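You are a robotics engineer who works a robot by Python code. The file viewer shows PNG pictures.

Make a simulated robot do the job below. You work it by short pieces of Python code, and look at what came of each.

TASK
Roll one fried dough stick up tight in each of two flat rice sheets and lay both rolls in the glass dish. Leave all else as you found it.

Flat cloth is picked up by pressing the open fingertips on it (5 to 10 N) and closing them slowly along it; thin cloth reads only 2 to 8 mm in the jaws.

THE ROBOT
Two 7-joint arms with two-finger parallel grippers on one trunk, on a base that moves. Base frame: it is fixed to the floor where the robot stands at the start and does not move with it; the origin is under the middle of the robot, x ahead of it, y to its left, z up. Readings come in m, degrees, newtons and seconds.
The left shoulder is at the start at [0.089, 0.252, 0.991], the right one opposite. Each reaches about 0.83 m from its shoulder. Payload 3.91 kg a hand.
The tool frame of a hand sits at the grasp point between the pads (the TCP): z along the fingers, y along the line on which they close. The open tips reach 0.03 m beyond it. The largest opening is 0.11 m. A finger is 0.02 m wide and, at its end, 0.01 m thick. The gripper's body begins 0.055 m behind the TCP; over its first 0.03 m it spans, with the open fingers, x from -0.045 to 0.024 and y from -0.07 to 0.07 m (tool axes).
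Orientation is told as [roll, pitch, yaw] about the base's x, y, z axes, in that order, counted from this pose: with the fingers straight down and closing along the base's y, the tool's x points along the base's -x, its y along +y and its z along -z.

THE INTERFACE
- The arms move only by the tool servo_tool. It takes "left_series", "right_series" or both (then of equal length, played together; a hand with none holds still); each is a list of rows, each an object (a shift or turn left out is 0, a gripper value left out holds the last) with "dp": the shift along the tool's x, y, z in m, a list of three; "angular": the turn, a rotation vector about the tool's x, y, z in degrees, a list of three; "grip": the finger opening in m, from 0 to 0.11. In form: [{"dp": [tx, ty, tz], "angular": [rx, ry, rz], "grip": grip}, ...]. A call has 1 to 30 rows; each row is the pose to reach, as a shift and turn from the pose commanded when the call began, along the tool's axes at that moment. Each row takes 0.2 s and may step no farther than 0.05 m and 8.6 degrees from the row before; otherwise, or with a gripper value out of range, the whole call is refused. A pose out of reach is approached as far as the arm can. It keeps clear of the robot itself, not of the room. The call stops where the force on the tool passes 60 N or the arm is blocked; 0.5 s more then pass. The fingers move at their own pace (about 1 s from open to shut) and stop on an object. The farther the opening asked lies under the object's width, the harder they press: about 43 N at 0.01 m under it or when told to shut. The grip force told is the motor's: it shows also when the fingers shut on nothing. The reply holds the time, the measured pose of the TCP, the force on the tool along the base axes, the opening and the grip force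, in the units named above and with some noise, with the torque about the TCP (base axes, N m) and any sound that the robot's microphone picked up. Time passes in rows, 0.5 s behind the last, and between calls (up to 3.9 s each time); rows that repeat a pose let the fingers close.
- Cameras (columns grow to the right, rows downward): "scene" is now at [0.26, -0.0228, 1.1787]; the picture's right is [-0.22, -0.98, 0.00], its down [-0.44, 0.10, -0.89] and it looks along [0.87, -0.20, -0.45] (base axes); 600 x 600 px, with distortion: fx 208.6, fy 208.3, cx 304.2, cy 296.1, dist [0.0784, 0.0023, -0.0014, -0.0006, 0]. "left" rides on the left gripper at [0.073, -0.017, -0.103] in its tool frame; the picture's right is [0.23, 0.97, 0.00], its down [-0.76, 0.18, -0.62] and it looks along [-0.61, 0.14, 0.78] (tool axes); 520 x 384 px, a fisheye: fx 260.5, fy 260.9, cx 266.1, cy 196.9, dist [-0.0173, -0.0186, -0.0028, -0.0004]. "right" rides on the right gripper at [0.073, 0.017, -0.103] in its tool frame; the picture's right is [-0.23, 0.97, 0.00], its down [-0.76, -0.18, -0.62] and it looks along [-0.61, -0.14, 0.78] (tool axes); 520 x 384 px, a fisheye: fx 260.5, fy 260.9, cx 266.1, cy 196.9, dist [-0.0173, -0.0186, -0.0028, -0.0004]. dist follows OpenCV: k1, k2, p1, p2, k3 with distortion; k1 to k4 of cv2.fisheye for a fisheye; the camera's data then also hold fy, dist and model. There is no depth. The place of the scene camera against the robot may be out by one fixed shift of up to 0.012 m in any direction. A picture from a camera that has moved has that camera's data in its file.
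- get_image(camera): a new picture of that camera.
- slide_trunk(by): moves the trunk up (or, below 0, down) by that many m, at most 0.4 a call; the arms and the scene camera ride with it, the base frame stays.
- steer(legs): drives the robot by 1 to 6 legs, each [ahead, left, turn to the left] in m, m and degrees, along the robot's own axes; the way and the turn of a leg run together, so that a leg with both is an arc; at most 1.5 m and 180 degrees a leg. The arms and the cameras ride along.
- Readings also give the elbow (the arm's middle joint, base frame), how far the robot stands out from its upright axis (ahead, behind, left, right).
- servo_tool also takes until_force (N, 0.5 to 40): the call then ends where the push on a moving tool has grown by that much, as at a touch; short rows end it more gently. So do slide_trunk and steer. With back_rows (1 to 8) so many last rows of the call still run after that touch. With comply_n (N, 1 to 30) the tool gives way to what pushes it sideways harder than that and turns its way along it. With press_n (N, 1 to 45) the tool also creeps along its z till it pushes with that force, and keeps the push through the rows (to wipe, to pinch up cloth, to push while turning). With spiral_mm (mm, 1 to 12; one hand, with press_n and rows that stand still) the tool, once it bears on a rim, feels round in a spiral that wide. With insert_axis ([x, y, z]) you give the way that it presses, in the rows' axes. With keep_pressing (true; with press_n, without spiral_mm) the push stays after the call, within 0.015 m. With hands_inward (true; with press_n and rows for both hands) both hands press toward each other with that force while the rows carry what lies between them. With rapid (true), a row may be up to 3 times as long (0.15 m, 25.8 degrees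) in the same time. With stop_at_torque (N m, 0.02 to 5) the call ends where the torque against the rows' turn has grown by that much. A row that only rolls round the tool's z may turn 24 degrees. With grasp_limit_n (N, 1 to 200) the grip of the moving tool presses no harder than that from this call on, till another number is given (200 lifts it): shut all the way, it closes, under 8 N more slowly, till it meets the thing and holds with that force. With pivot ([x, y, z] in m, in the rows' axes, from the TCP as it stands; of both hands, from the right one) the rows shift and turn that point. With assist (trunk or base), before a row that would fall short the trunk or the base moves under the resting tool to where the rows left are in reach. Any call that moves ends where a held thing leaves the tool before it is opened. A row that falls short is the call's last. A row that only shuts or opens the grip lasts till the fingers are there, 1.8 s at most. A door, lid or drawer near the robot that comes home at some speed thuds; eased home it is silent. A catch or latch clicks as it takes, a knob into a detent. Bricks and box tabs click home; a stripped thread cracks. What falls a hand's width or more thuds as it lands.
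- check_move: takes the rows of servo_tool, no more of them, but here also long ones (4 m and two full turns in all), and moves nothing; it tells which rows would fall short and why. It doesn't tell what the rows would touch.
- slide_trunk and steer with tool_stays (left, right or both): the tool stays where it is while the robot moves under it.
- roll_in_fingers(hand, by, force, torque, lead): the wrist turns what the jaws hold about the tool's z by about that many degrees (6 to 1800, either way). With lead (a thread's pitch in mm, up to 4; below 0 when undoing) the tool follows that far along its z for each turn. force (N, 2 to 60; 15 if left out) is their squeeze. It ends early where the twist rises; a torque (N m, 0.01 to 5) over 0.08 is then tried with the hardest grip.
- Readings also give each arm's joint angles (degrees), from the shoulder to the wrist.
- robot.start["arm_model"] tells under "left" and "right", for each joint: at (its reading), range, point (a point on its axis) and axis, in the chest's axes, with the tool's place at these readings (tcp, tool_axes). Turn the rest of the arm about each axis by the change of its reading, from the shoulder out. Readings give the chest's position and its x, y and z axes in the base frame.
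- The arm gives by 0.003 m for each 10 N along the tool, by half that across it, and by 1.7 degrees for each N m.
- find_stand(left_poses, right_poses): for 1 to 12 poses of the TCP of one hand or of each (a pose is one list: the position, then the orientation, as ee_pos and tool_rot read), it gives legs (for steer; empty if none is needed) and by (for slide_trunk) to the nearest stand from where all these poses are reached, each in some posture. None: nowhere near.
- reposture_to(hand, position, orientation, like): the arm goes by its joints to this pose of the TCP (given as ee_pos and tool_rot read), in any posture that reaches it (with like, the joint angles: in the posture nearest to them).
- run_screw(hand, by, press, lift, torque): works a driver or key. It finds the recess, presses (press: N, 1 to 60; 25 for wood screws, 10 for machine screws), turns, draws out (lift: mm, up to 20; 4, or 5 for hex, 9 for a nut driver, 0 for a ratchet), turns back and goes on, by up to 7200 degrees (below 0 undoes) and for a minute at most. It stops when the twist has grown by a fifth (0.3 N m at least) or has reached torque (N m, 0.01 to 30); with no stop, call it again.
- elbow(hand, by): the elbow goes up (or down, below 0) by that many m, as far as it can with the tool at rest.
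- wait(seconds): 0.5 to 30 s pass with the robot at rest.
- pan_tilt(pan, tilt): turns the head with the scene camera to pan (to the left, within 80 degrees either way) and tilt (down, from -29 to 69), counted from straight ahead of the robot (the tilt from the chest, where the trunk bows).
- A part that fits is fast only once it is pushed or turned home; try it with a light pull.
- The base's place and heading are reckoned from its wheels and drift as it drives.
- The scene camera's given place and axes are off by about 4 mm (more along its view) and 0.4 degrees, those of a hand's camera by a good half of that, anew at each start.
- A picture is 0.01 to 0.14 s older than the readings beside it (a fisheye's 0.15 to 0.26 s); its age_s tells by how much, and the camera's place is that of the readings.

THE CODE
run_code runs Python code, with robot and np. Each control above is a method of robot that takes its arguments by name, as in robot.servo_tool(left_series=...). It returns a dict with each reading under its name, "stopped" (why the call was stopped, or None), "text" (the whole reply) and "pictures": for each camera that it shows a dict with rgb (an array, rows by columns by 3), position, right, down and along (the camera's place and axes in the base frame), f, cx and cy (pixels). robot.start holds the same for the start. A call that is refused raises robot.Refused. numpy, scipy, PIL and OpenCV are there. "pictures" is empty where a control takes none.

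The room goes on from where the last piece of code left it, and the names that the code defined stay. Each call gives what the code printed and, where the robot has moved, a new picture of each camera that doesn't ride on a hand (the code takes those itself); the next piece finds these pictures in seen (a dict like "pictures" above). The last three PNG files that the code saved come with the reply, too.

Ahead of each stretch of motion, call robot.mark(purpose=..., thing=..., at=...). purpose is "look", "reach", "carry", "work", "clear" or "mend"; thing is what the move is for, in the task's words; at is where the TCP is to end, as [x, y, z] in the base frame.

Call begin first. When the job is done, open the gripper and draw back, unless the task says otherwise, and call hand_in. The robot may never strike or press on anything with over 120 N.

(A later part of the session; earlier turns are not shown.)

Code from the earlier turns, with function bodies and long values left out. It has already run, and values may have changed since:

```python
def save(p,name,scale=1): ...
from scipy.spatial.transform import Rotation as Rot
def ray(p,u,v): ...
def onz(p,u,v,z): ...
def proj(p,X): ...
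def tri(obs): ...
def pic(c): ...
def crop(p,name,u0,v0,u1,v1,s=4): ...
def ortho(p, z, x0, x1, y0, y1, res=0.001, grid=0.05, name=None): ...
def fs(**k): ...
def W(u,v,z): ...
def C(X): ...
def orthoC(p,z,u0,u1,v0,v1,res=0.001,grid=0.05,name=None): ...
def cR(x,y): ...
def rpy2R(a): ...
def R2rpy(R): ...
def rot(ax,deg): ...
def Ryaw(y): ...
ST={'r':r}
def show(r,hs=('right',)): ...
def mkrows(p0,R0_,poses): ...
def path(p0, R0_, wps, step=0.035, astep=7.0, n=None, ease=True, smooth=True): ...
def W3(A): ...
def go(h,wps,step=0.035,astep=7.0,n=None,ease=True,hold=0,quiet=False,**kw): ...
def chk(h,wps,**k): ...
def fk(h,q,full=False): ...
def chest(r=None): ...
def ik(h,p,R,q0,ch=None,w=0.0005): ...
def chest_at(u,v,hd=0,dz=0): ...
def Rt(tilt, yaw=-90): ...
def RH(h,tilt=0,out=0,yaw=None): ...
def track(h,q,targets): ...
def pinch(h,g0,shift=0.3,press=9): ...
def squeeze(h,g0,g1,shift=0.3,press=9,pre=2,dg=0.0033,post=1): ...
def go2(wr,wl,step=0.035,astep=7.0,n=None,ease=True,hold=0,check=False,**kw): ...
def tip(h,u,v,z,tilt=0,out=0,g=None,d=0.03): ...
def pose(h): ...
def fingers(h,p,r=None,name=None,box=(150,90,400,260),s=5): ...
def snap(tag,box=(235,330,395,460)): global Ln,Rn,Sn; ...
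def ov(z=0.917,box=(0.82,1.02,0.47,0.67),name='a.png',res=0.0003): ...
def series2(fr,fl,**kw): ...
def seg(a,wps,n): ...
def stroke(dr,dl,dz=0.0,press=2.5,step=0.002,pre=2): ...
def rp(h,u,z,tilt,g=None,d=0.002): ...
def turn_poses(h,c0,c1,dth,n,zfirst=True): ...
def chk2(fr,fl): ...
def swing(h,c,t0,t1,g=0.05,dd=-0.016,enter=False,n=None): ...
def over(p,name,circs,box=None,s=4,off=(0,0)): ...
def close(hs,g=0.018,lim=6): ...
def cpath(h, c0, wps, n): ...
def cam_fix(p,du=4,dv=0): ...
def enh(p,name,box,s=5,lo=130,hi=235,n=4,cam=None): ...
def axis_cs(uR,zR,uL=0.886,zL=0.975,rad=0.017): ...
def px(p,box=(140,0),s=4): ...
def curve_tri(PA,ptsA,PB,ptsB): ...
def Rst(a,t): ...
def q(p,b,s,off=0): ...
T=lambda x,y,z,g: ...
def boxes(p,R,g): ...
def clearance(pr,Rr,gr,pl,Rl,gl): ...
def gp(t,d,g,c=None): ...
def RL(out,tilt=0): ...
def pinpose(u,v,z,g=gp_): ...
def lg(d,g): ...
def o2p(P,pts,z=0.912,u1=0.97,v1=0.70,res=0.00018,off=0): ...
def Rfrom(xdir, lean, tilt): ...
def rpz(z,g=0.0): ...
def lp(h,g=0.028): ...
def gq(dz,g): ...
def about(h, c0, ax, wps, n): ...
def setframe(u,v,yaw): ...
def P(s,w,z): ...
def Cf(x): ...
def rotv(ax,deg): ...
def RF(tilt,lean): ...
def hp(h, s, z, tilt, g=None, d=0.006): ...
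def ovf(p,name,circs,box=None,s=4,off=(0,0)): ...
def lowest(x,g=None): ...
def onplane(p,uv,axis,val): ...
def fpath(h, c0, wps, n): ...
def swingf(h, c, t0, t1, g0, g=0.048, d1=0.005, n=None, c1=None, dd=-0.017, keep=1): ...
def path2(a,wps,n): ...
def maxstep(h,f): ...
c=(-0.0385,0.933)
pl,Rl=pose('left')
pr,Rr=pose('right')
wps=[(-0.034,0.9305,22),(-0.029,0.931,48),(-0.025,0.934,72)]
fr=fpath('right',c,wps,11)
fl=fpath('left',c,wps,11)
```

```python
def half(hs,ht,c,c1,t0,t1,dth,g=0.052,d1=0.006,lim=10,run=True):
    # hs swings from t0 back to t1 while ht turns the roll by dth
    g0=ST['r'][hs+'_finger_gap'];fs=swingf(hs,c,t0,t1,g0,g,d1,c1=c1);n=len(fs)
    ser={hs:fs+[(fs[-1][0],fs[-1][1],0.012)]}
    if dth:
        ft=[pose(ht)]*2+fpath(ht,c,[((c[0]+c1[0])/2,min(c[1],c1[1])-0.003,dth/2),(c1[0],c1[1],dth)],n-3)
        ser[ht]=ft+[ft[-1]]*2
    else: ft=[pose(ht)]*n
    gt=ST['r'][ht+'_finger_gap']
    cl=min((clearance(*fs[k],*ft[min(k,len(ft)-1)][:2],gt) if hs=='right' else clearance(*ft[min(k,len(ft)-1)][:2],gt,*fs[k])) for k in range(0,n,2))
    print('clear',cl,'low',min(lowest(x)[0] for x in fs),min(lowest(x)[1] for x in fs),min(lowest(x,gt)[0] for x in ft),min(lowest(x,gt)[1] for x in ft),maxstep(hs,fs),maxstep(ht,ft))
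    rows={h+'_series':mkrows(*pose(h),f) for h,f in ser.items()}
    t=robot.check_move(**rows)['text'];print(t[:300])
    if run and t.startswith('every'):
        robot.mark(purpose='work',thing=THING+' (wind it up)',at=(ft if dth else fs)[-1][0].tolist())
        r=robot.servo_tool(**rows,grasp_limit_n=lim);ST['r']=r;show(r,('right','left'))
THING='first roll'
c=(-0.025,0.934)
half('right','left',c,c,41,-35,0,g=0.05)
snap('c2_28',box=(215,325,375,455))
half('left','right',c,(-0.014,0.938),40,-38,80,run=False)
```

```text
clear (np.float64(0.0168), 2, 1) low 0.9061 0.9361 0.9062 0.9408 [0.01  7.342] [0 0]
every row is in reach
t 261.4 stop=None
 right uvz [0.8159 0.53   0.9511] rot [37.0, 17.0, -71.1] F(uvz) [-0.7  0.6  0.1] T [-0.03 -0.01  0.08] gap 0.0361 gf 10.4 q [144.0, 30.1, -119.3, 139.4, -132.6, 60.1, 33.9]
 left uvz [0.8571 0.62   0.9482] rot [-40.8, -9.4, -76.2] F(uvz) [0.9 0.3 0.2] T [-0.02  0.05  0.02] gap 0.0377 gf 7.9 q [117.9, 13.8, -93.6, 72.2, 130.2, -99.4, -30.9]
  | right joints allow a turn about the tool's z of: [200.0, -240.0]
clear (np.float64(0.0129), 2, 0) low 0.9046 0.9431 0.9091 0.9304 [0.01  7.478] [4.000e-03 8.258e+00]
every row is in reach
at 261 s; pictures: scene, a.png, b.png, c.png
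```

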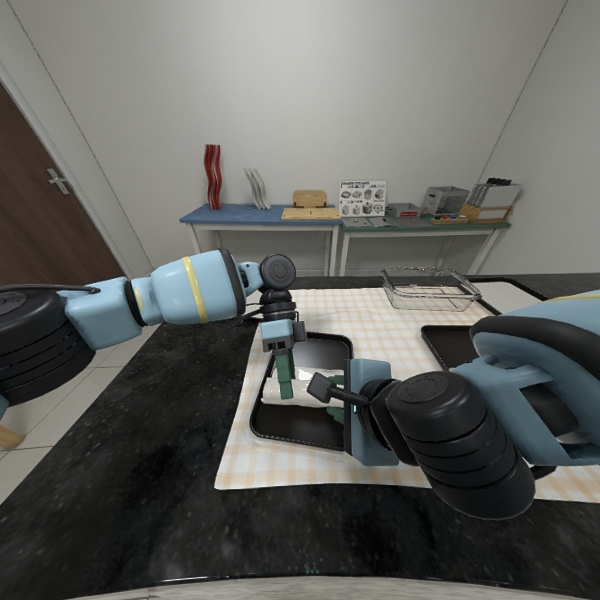

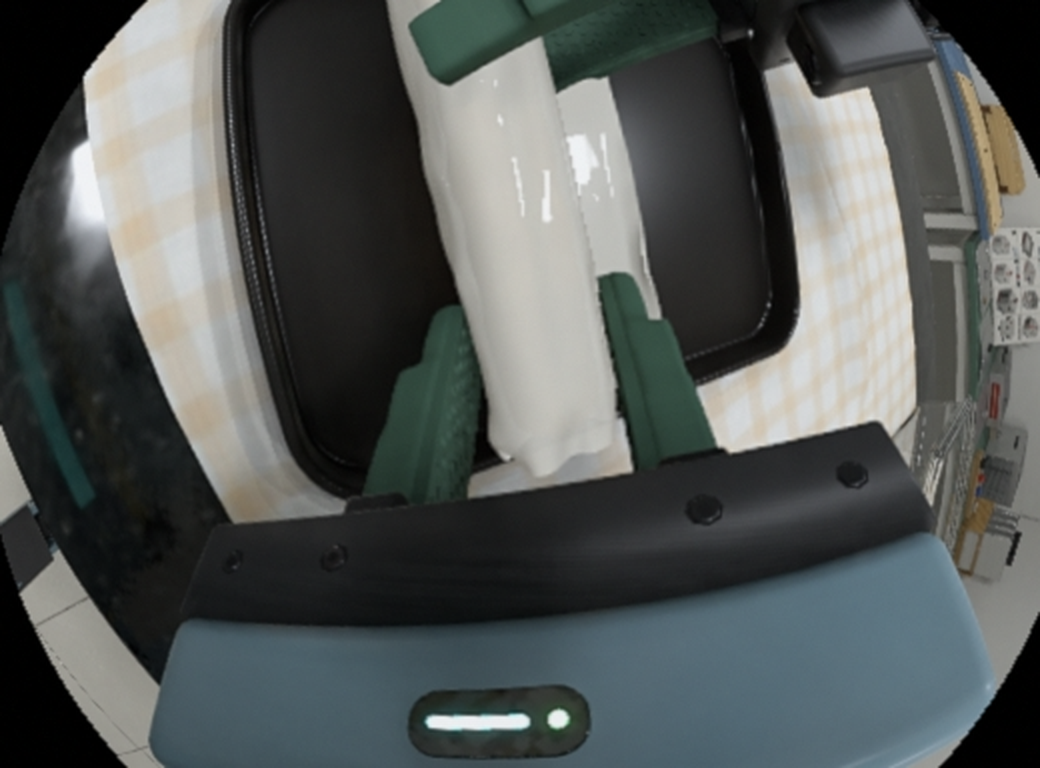

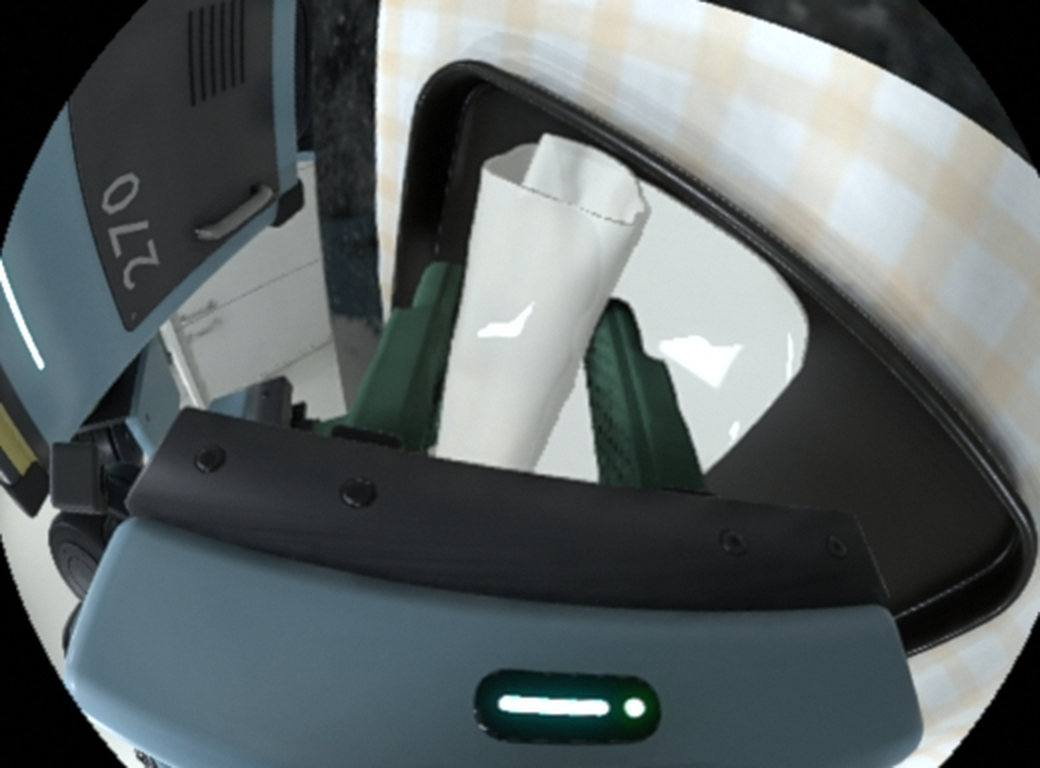

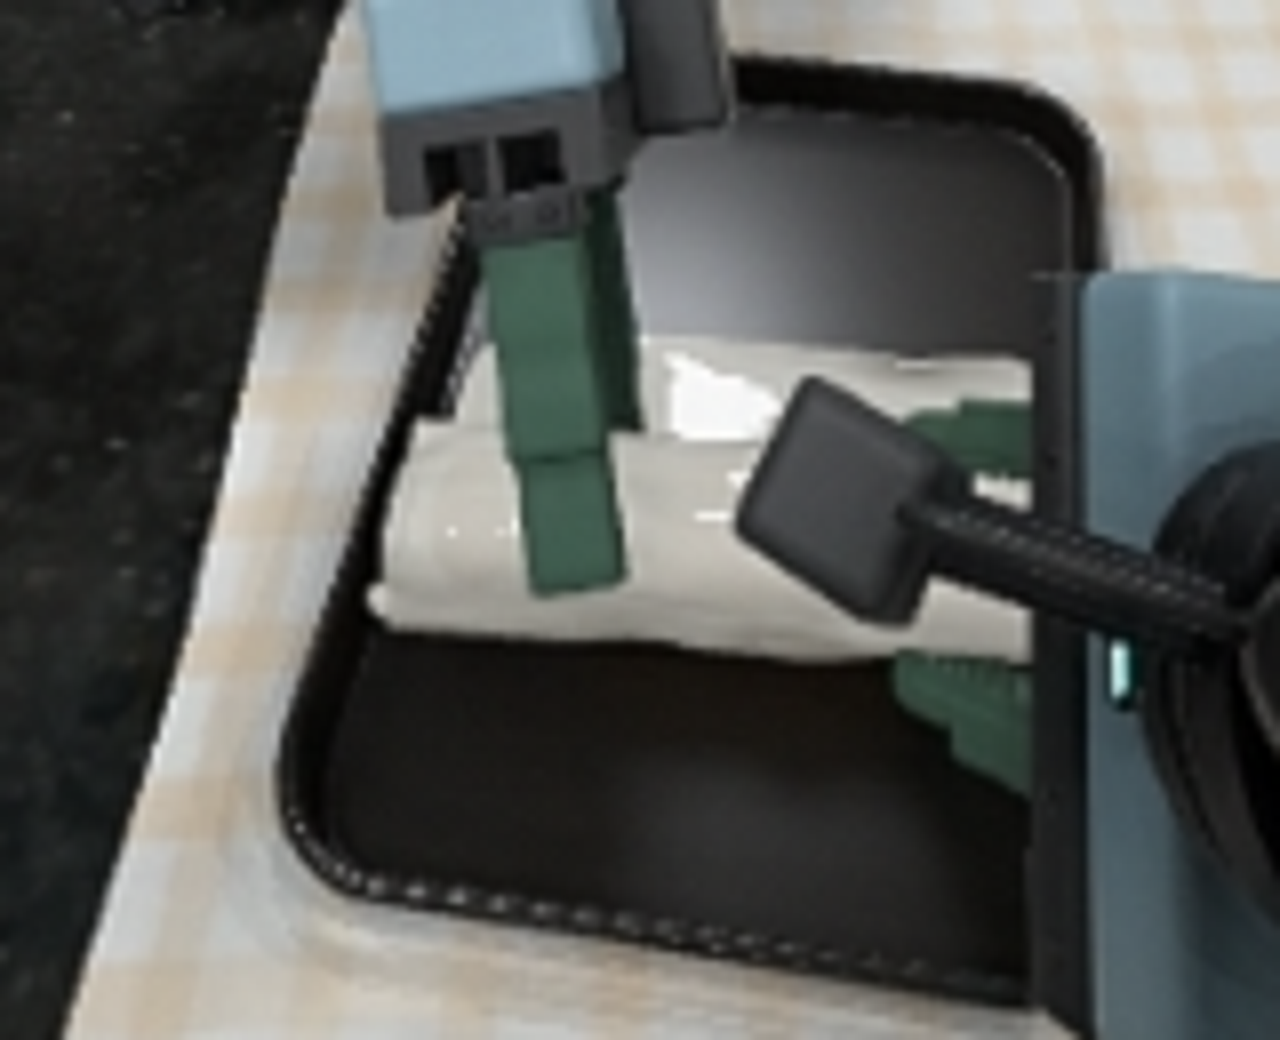

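```python
pts=[(483,170),(520,187),(560,205),(600,220),(635,224),(650,205),(640,182),(610,158),(580,142),(548,134),(520,147),(495,158)]
for w in (0.084,):
    O=np.array([onplane(Ln,(x/2-0.5+4,y/2-0.5),'w',w) for x,y in pts]);print(np.round(O[:,[0,2]]-np.array(c),4).tolist())
    print('perimeter',np.linalg.norm(np.diff(np.vstack([O,O[:1]]),axis=0),axis=1).sum())
print(onplane(Ln,(650/2+3.5,190/2),'z',0.906),onplane(Ln,(805/2+3.5,310/2),'z',0.906),onplane(Ln,(760/2+3.5,410/2),'z',0.906))
```

```text
[[-0.0139, 0.0067], [-0.0038, 0.0046], [0.006, 0.002], [0.0145, -0.002], [0.0195, -0.0093], [0.0161, -0.022], [0.0074, -0.0308], [-0.0053, -0.0344], [-0.016, -0.0339], [-0.0234, -0.028], [-0.0198, -0.0123], [-0.0175, -0.0008]]
perimeter 0.13374981384429652
[-0.0128  0.0846  0.906 ] [0.0365 0.0825 0.906 ] [0.0434 0.0497 0.906 ]
at 261 s; pictures: none, as the robot has not moved
```

```python
c1=(-0.016,0.937)
half('left','right',c,c1,40,-38,80)
c=c1
snap('c2_29',box=(215,325,375,455))
```

```text
clear (np.float64(0.013), 2, 0) low 0.9046 0.9431 0.9091 0.9294 [0.01  7.478] [4.000e-03 8.258e+00]
every row is in reach
t 266.4 stop=None
 right uvz [0.8549 0.5261 0.955 ] rot [-46.7, 14.9, -99.2] F(uvz) [ 2.  -0.2 -0.4] T [-0.02 -0.11 -0.06] gap 0.0339 gf 7.8 q [125.8, 26.2, -106.2, 82.4, -32.9, 82.8, -29.8]
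 left uvz [0.836  0.6238 0.9554] rot [38.2, -9.3, -91.3] F(uvz) [-0.9  0.4  0.4] T [ 0.05  0.09 -0.09] gap 0.0372 gf 9.2 q [133.1, 27.3, -105.6, 132.8, 52.5, -71.2, 15.9]
  | left joints allow a turn about the tool's z of: [220.0, -210.0]
  | right joints allow a turn about the tool's z of: [230.0, -160.0]
at 266 s; pictures: scene, a.png, b.png, c.png
```

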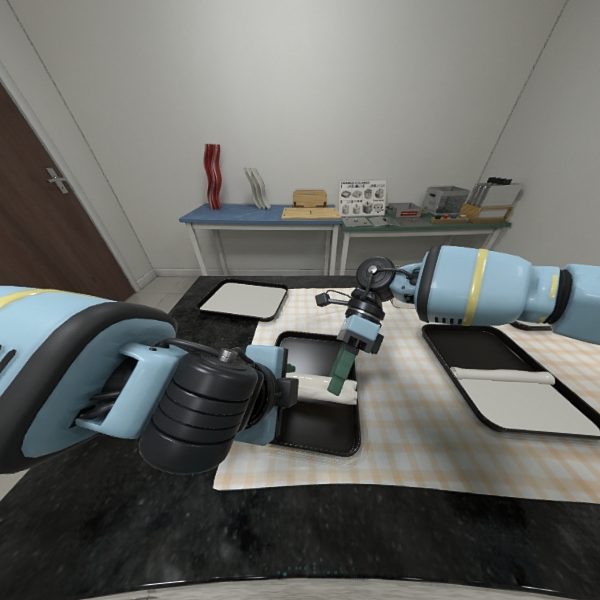

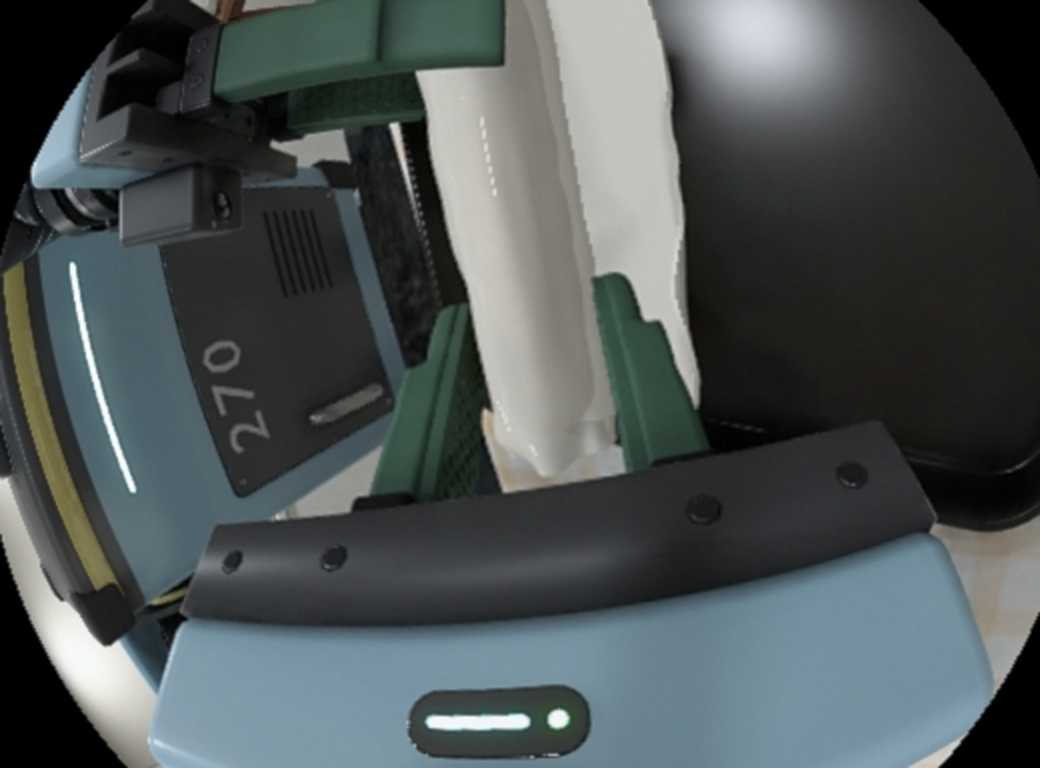

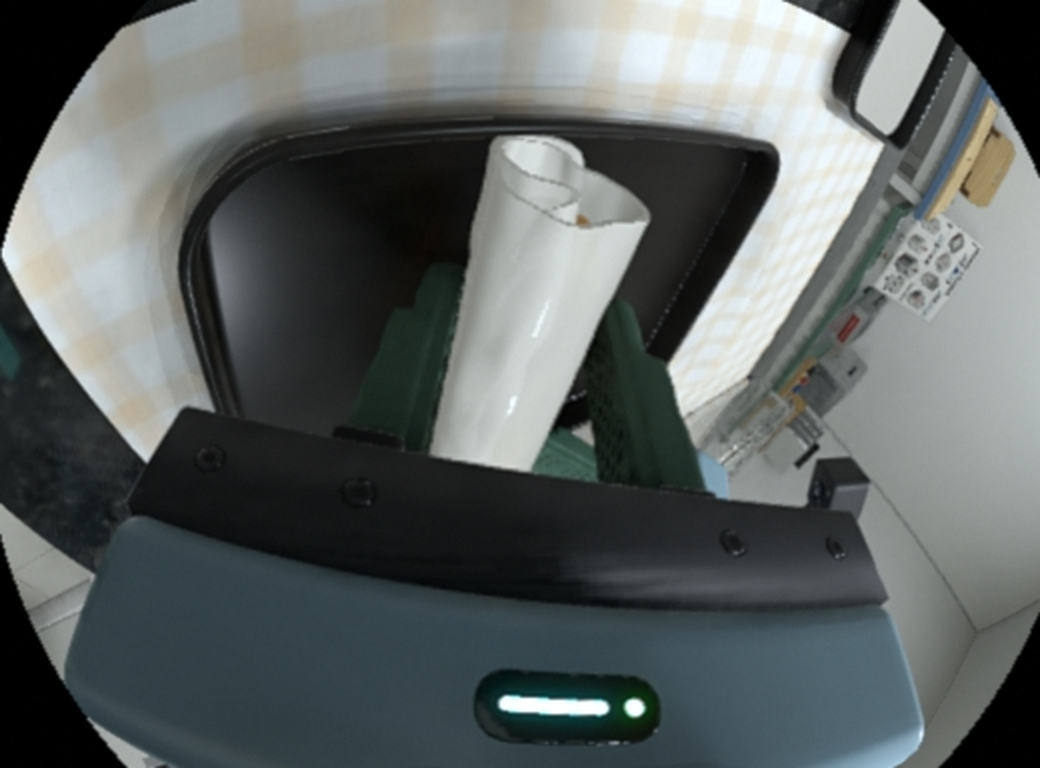

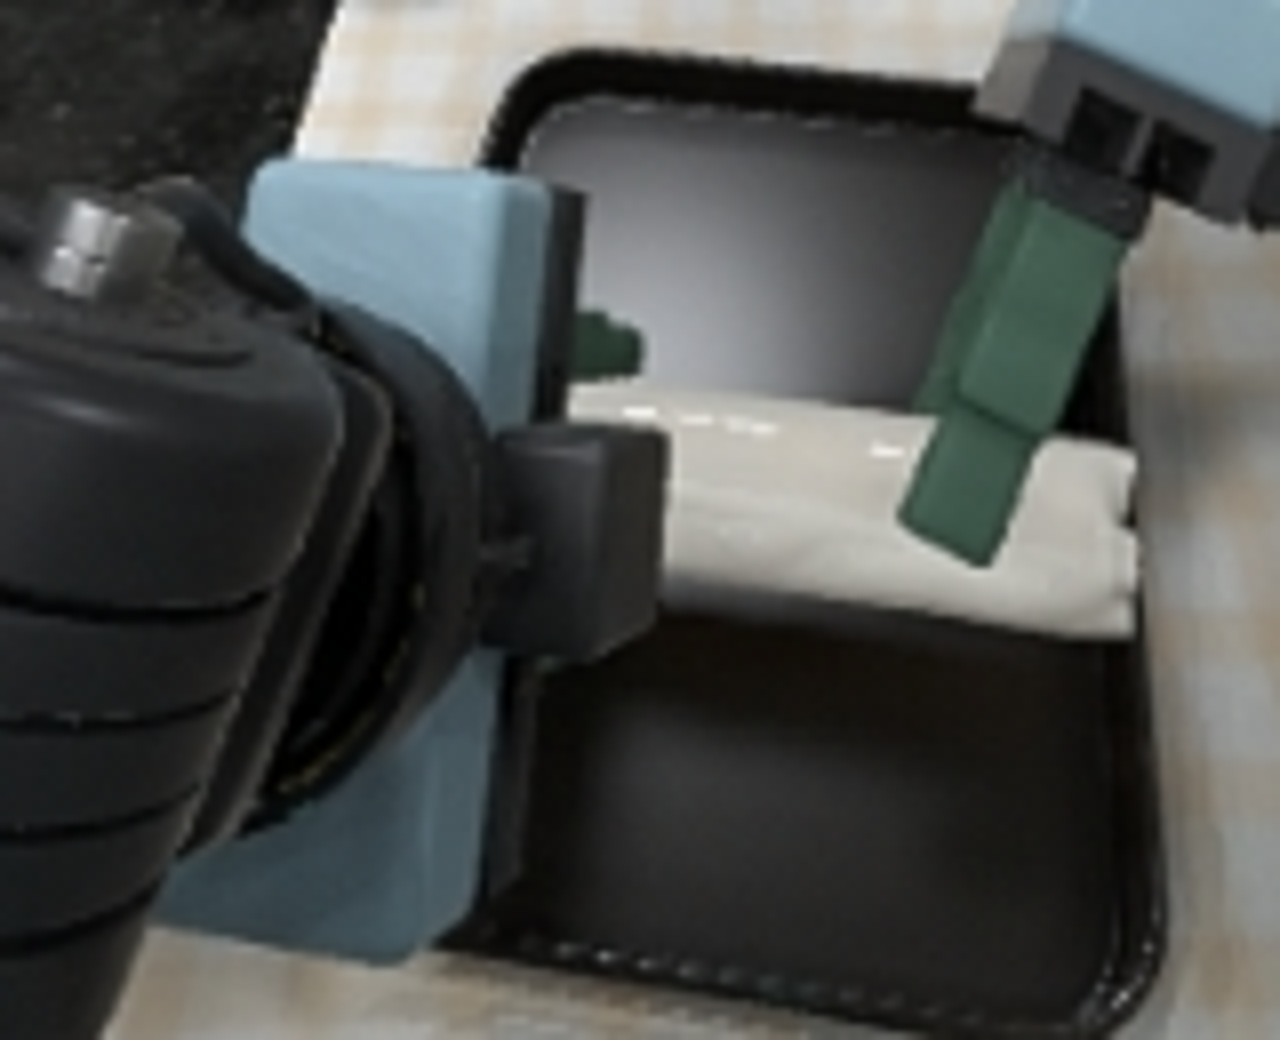

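```python
enh(Ln,'b.png',(225,55,345,175),8,150,240,cam='left')
enh(Rn,'a.png',(190,0,370,250),4,130,235,cam='right')
print(onplane(Rn,(680/2,200/2),'z',0.906),onplane(Rn,(695/2,390/2),'z',0.906))
```

```text
[ 0.0185 -0.0126  0.906 ] [ 0.0131 -0.0685  0.906 ]
at 266 s; pictures: b.png, a.png
```

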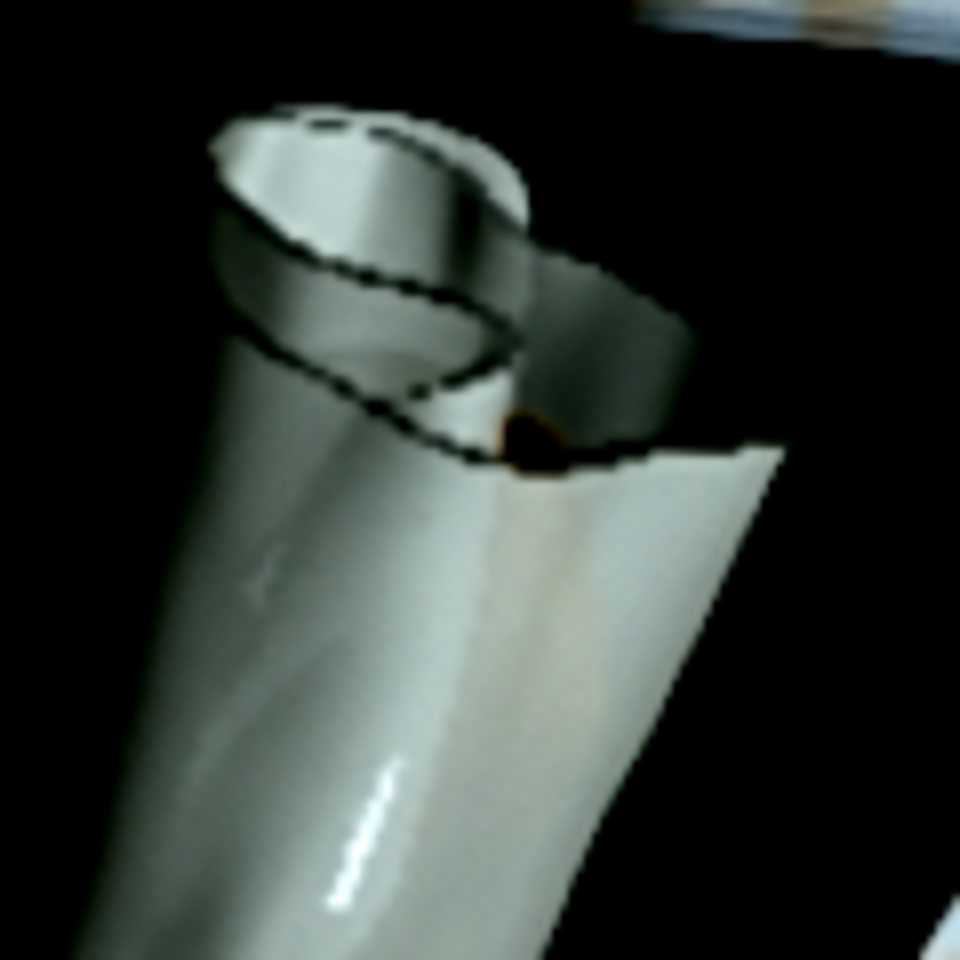

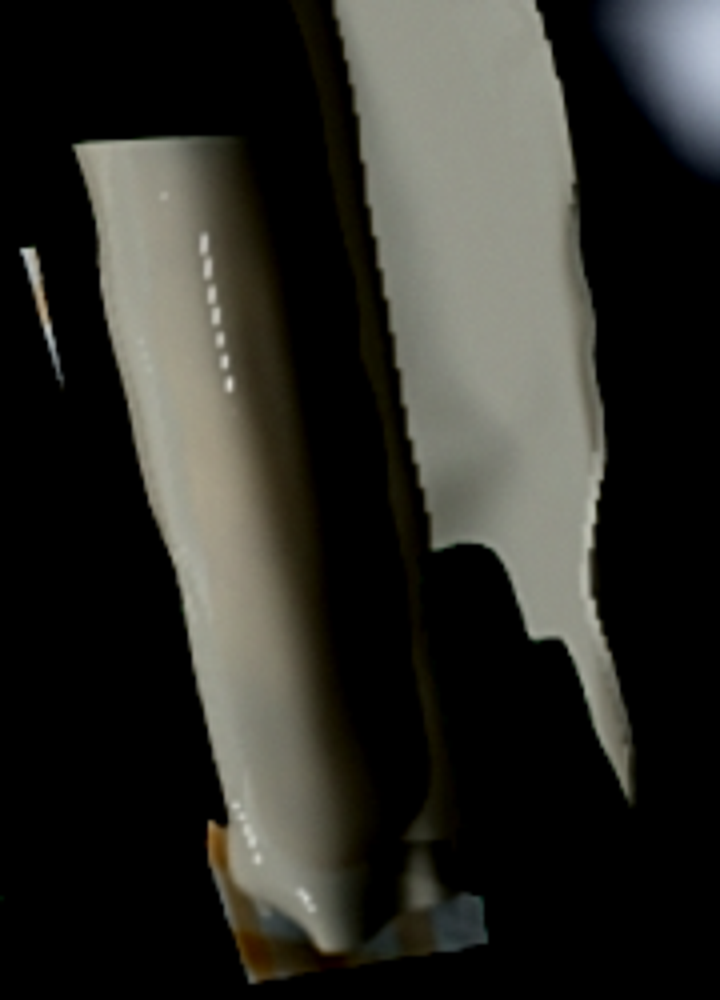

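```python
c1=(-0.008,0.937)
half('right','left',c,c1,45,-37,82,g=0.054)
c=c1
snap('c2_30',box=(215,325,375,455))
enh(Ln,'b.png',(205,50,385,240),5,130,240,cam='left')
```

```text
clear (np.float64(0.0295), 2, 1) low 0.9071 0.9338 0.9101 0.9385 [0.01  7.275] [4.000e-03 7.869e+00]
every row is in reach
t 271.2 stop=None
 right uvz [0.8336 0.5283 0.9524] rot [38.4, 16.6, -70.4] F(uvz) [-2.8 -0.3  0.2] T [-0.08  0.12  0.1 ] gap 0.0407 gf 6.4 q [144.2, 30.7, -119.1, 137.2, -132.6, 59.2, 31.1]
 left uvz [0.8729 0.6196 0.954 ] rot [-44.5, -8.5, -75.0] F(uvz) [ 2.7  1.3 -1.1] T [ 0.12 -0.12  0.16] gap 0.0269 gf 11.9 q [119.4, 10.4, -96.1, 63.5, 134.5, -103.9, -34.0]
  | left joints allow a turn about the tool's z of: [140.0, -220.0]
  | right joints allow a turn about the tool's z of: [210.0, -240.0]
at 271 s; pictures: scene, a.png, c.png, b.png
```

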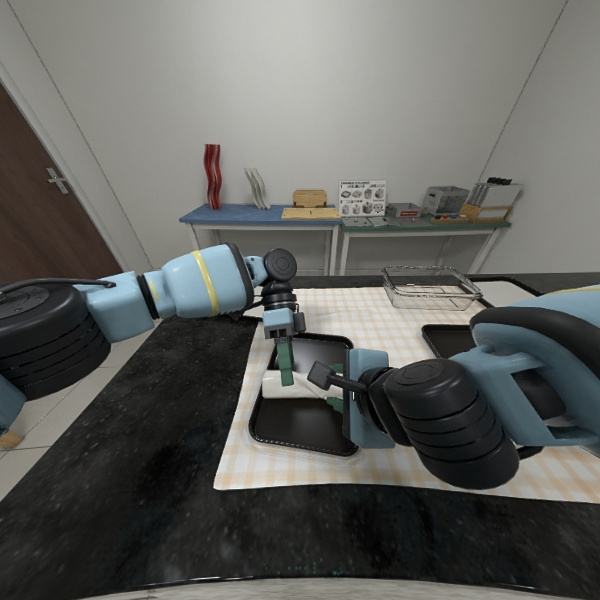

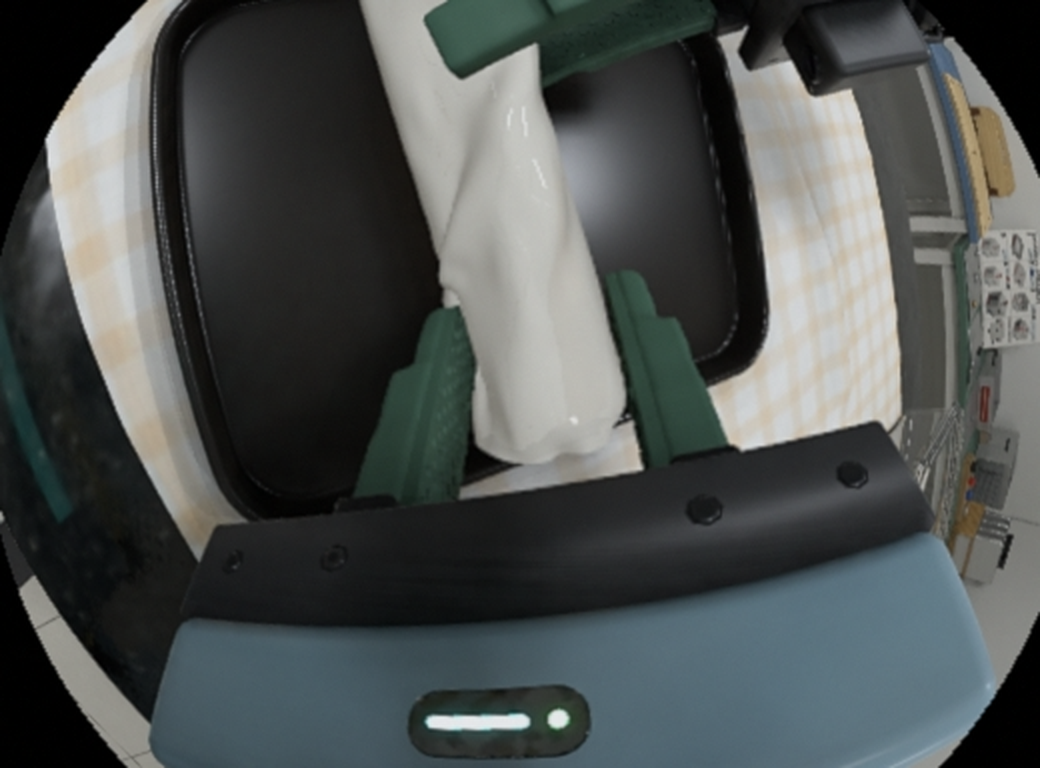

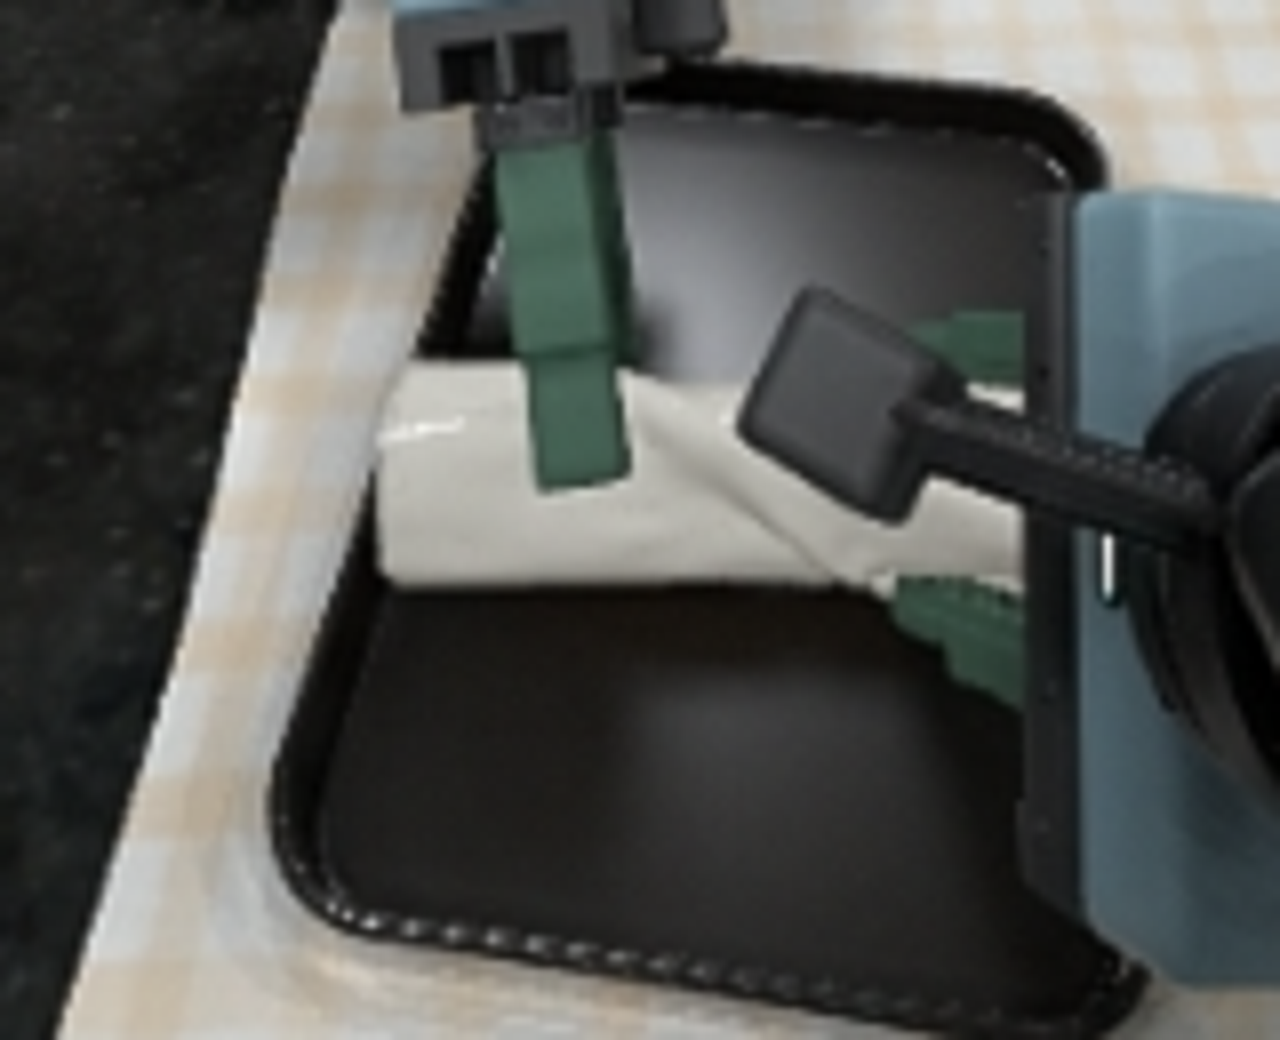

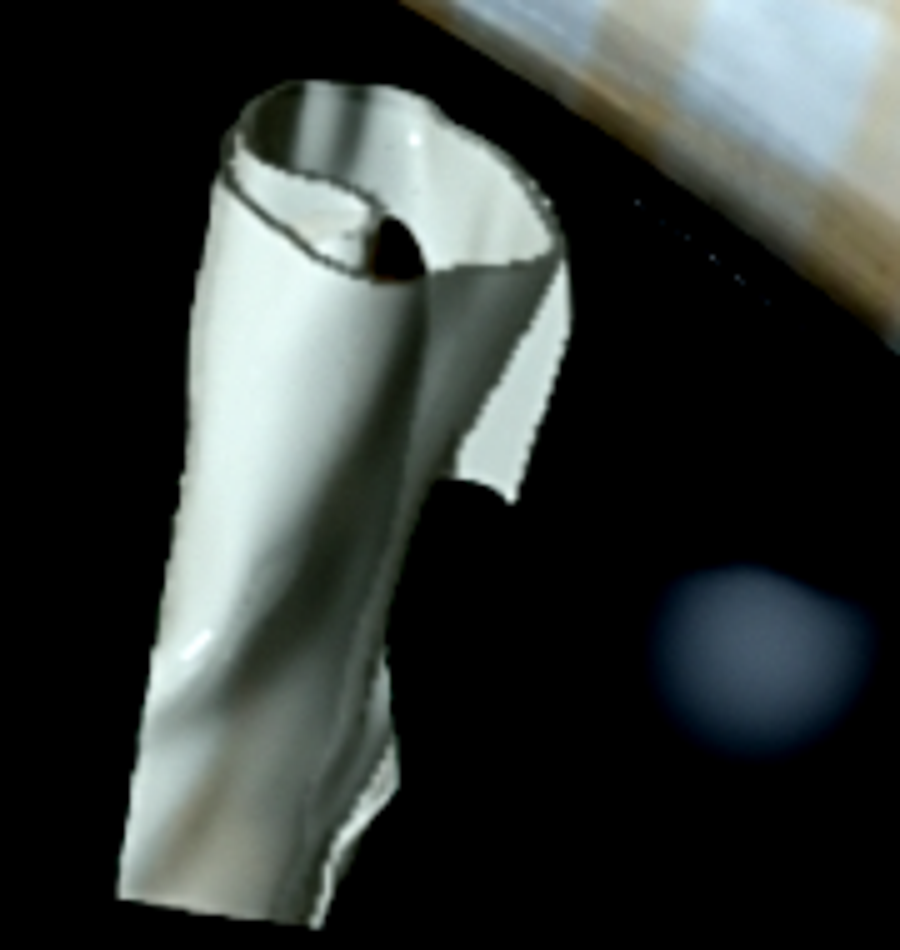

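```python
pl,Rl=pose('left');g0=ST['r']['left_finger_gap']
f0=(pl-Rl[:,1]*0.0045,Rl,0.039)
hover=(P(0.008,0.055,0.975)-0.03*RF(10,-12)[:,2],RF(10,-12),0.056)
fl=[f0]+path2(f0,[(f0[0]-0.02*Rl[:,2],Rl,0.056),hover],11)
fr=[pose('right')]*2+fpath('right',c,[(-0.001,0.931,32),(0.007,0.9275,62)],10)
print(min(clearance(x[0],x[1],0.041,*y) for x,y in zip(fr,fl)),[lowest(x,0.041)[0] for x in fr],maxstep('right',fr));chk2(fr,fl)
robot.mark(purpose='work',thing='first roll (wind it up)',at=fr[-1][0].tolist())
series2(fr,fl)
snap('c2_31',box=(215,325,375,455))
enh(Ln,'b.png',(185,70,385,250),5,130,240,cam='left')
```

```text
(np.float64(0.012), 2, 0) [0.9086, 0.9086, 0.9092, 0.9102, 0.9116, 0.9137, 0.9165, 0.9174, 0.913, 0.9095, 0.9068, 0.9045] [5.00e-03 7.65e+00]
every row is in reach
t 274.5 stop=None
 right uvz [0.8701 0.5233 0.9483] rot [-26.7, 19.7, -92.9] F(uvz) [-0.3  1.   0.4] T [ 0.05  0.02 -0.02] gap 0.036 gf 10.2 q [129.9, 29.6, -107.2, 92.4, -47.5, 70.0, -29.0]
 left uvz [0.8791 0.6349 1.0036] rot [-10.4, -12.1, -82.1] F(uvz) [-0.1  1.4 -0.7] T [ 0.   -0.03 -0.03] gap 0.0563 gf 0.0 q [130.7, 23.0, -94.4, 91.7, 115.8, -83.9, -27.3]
  | left joints allow a turn about the tool's z of: [150.0, -230.0]
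  | right joints allow a turn about the tool's z of: [230.0, -150.0]
at 274 s; pictures: scene, a.png, c.png, b.png
```

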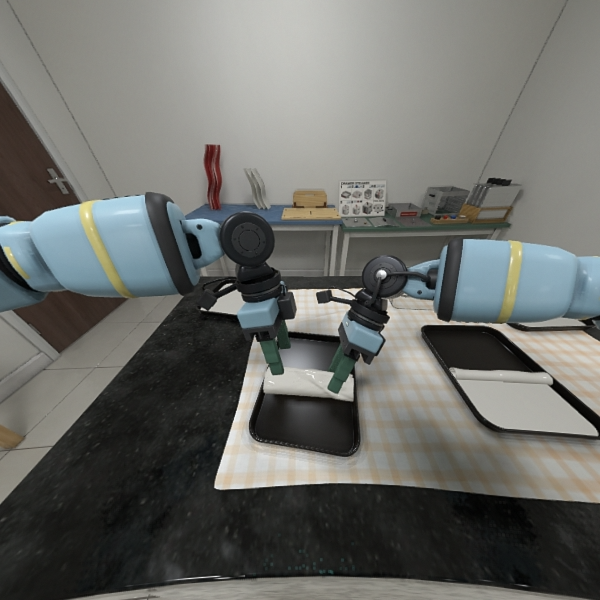

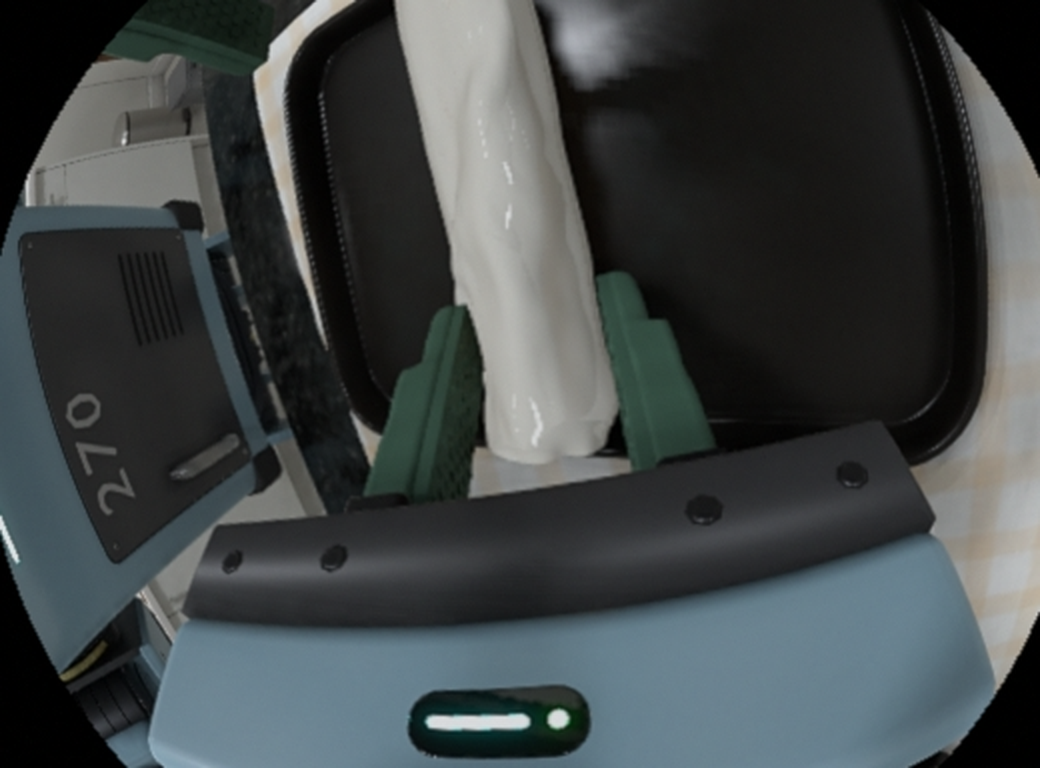

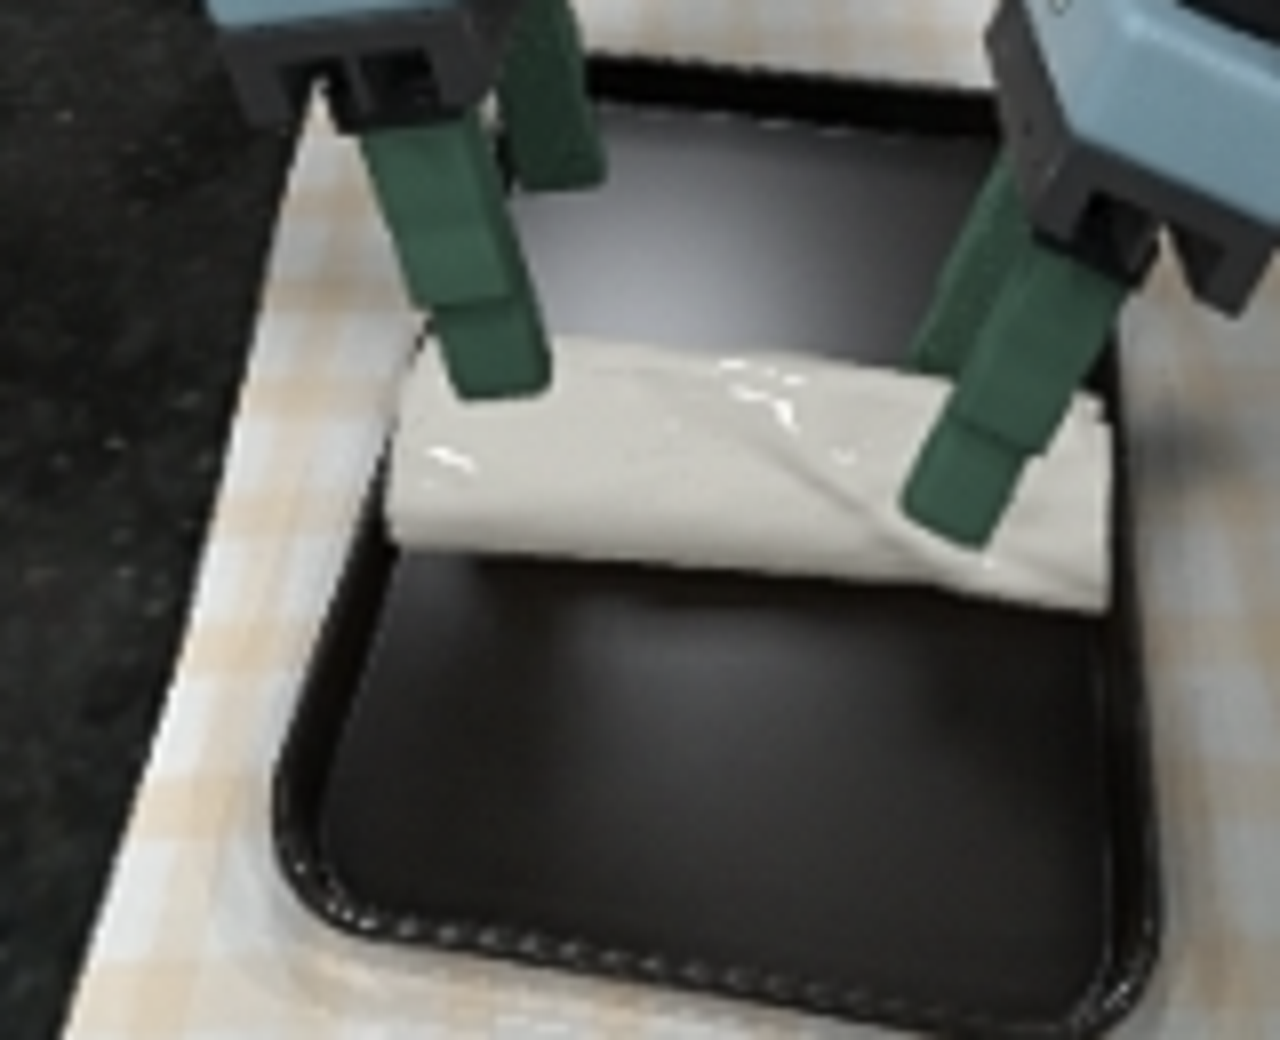

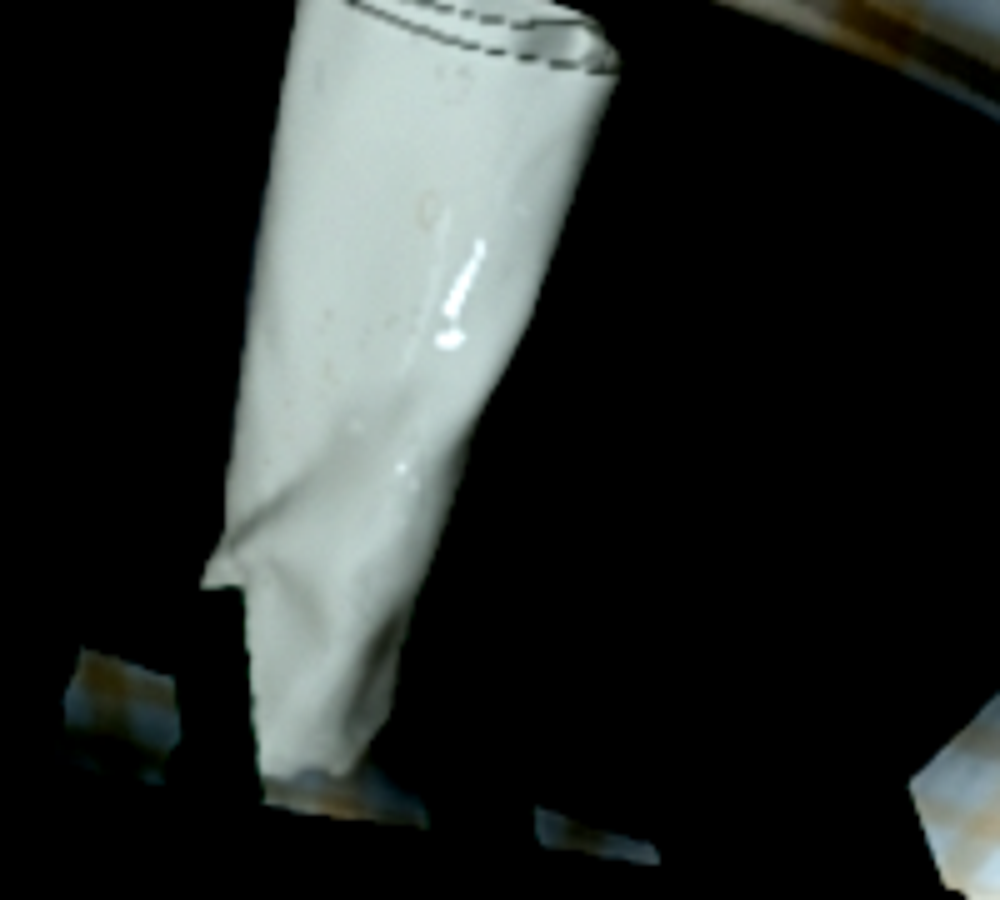

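```python
enh(Ln,'b.png',(225,30,335,130),9,130,240,cam='left')
enh(Sn,'c.png',(255,360,365,412),11,100,225,cam='scene')
orthoC(Ln,0.924,0.81,0.93,0.47,0.68,0.0002,0.01,'a.png')
```

```text
at 274 s; pictures: b.png, c.png, a.png
```

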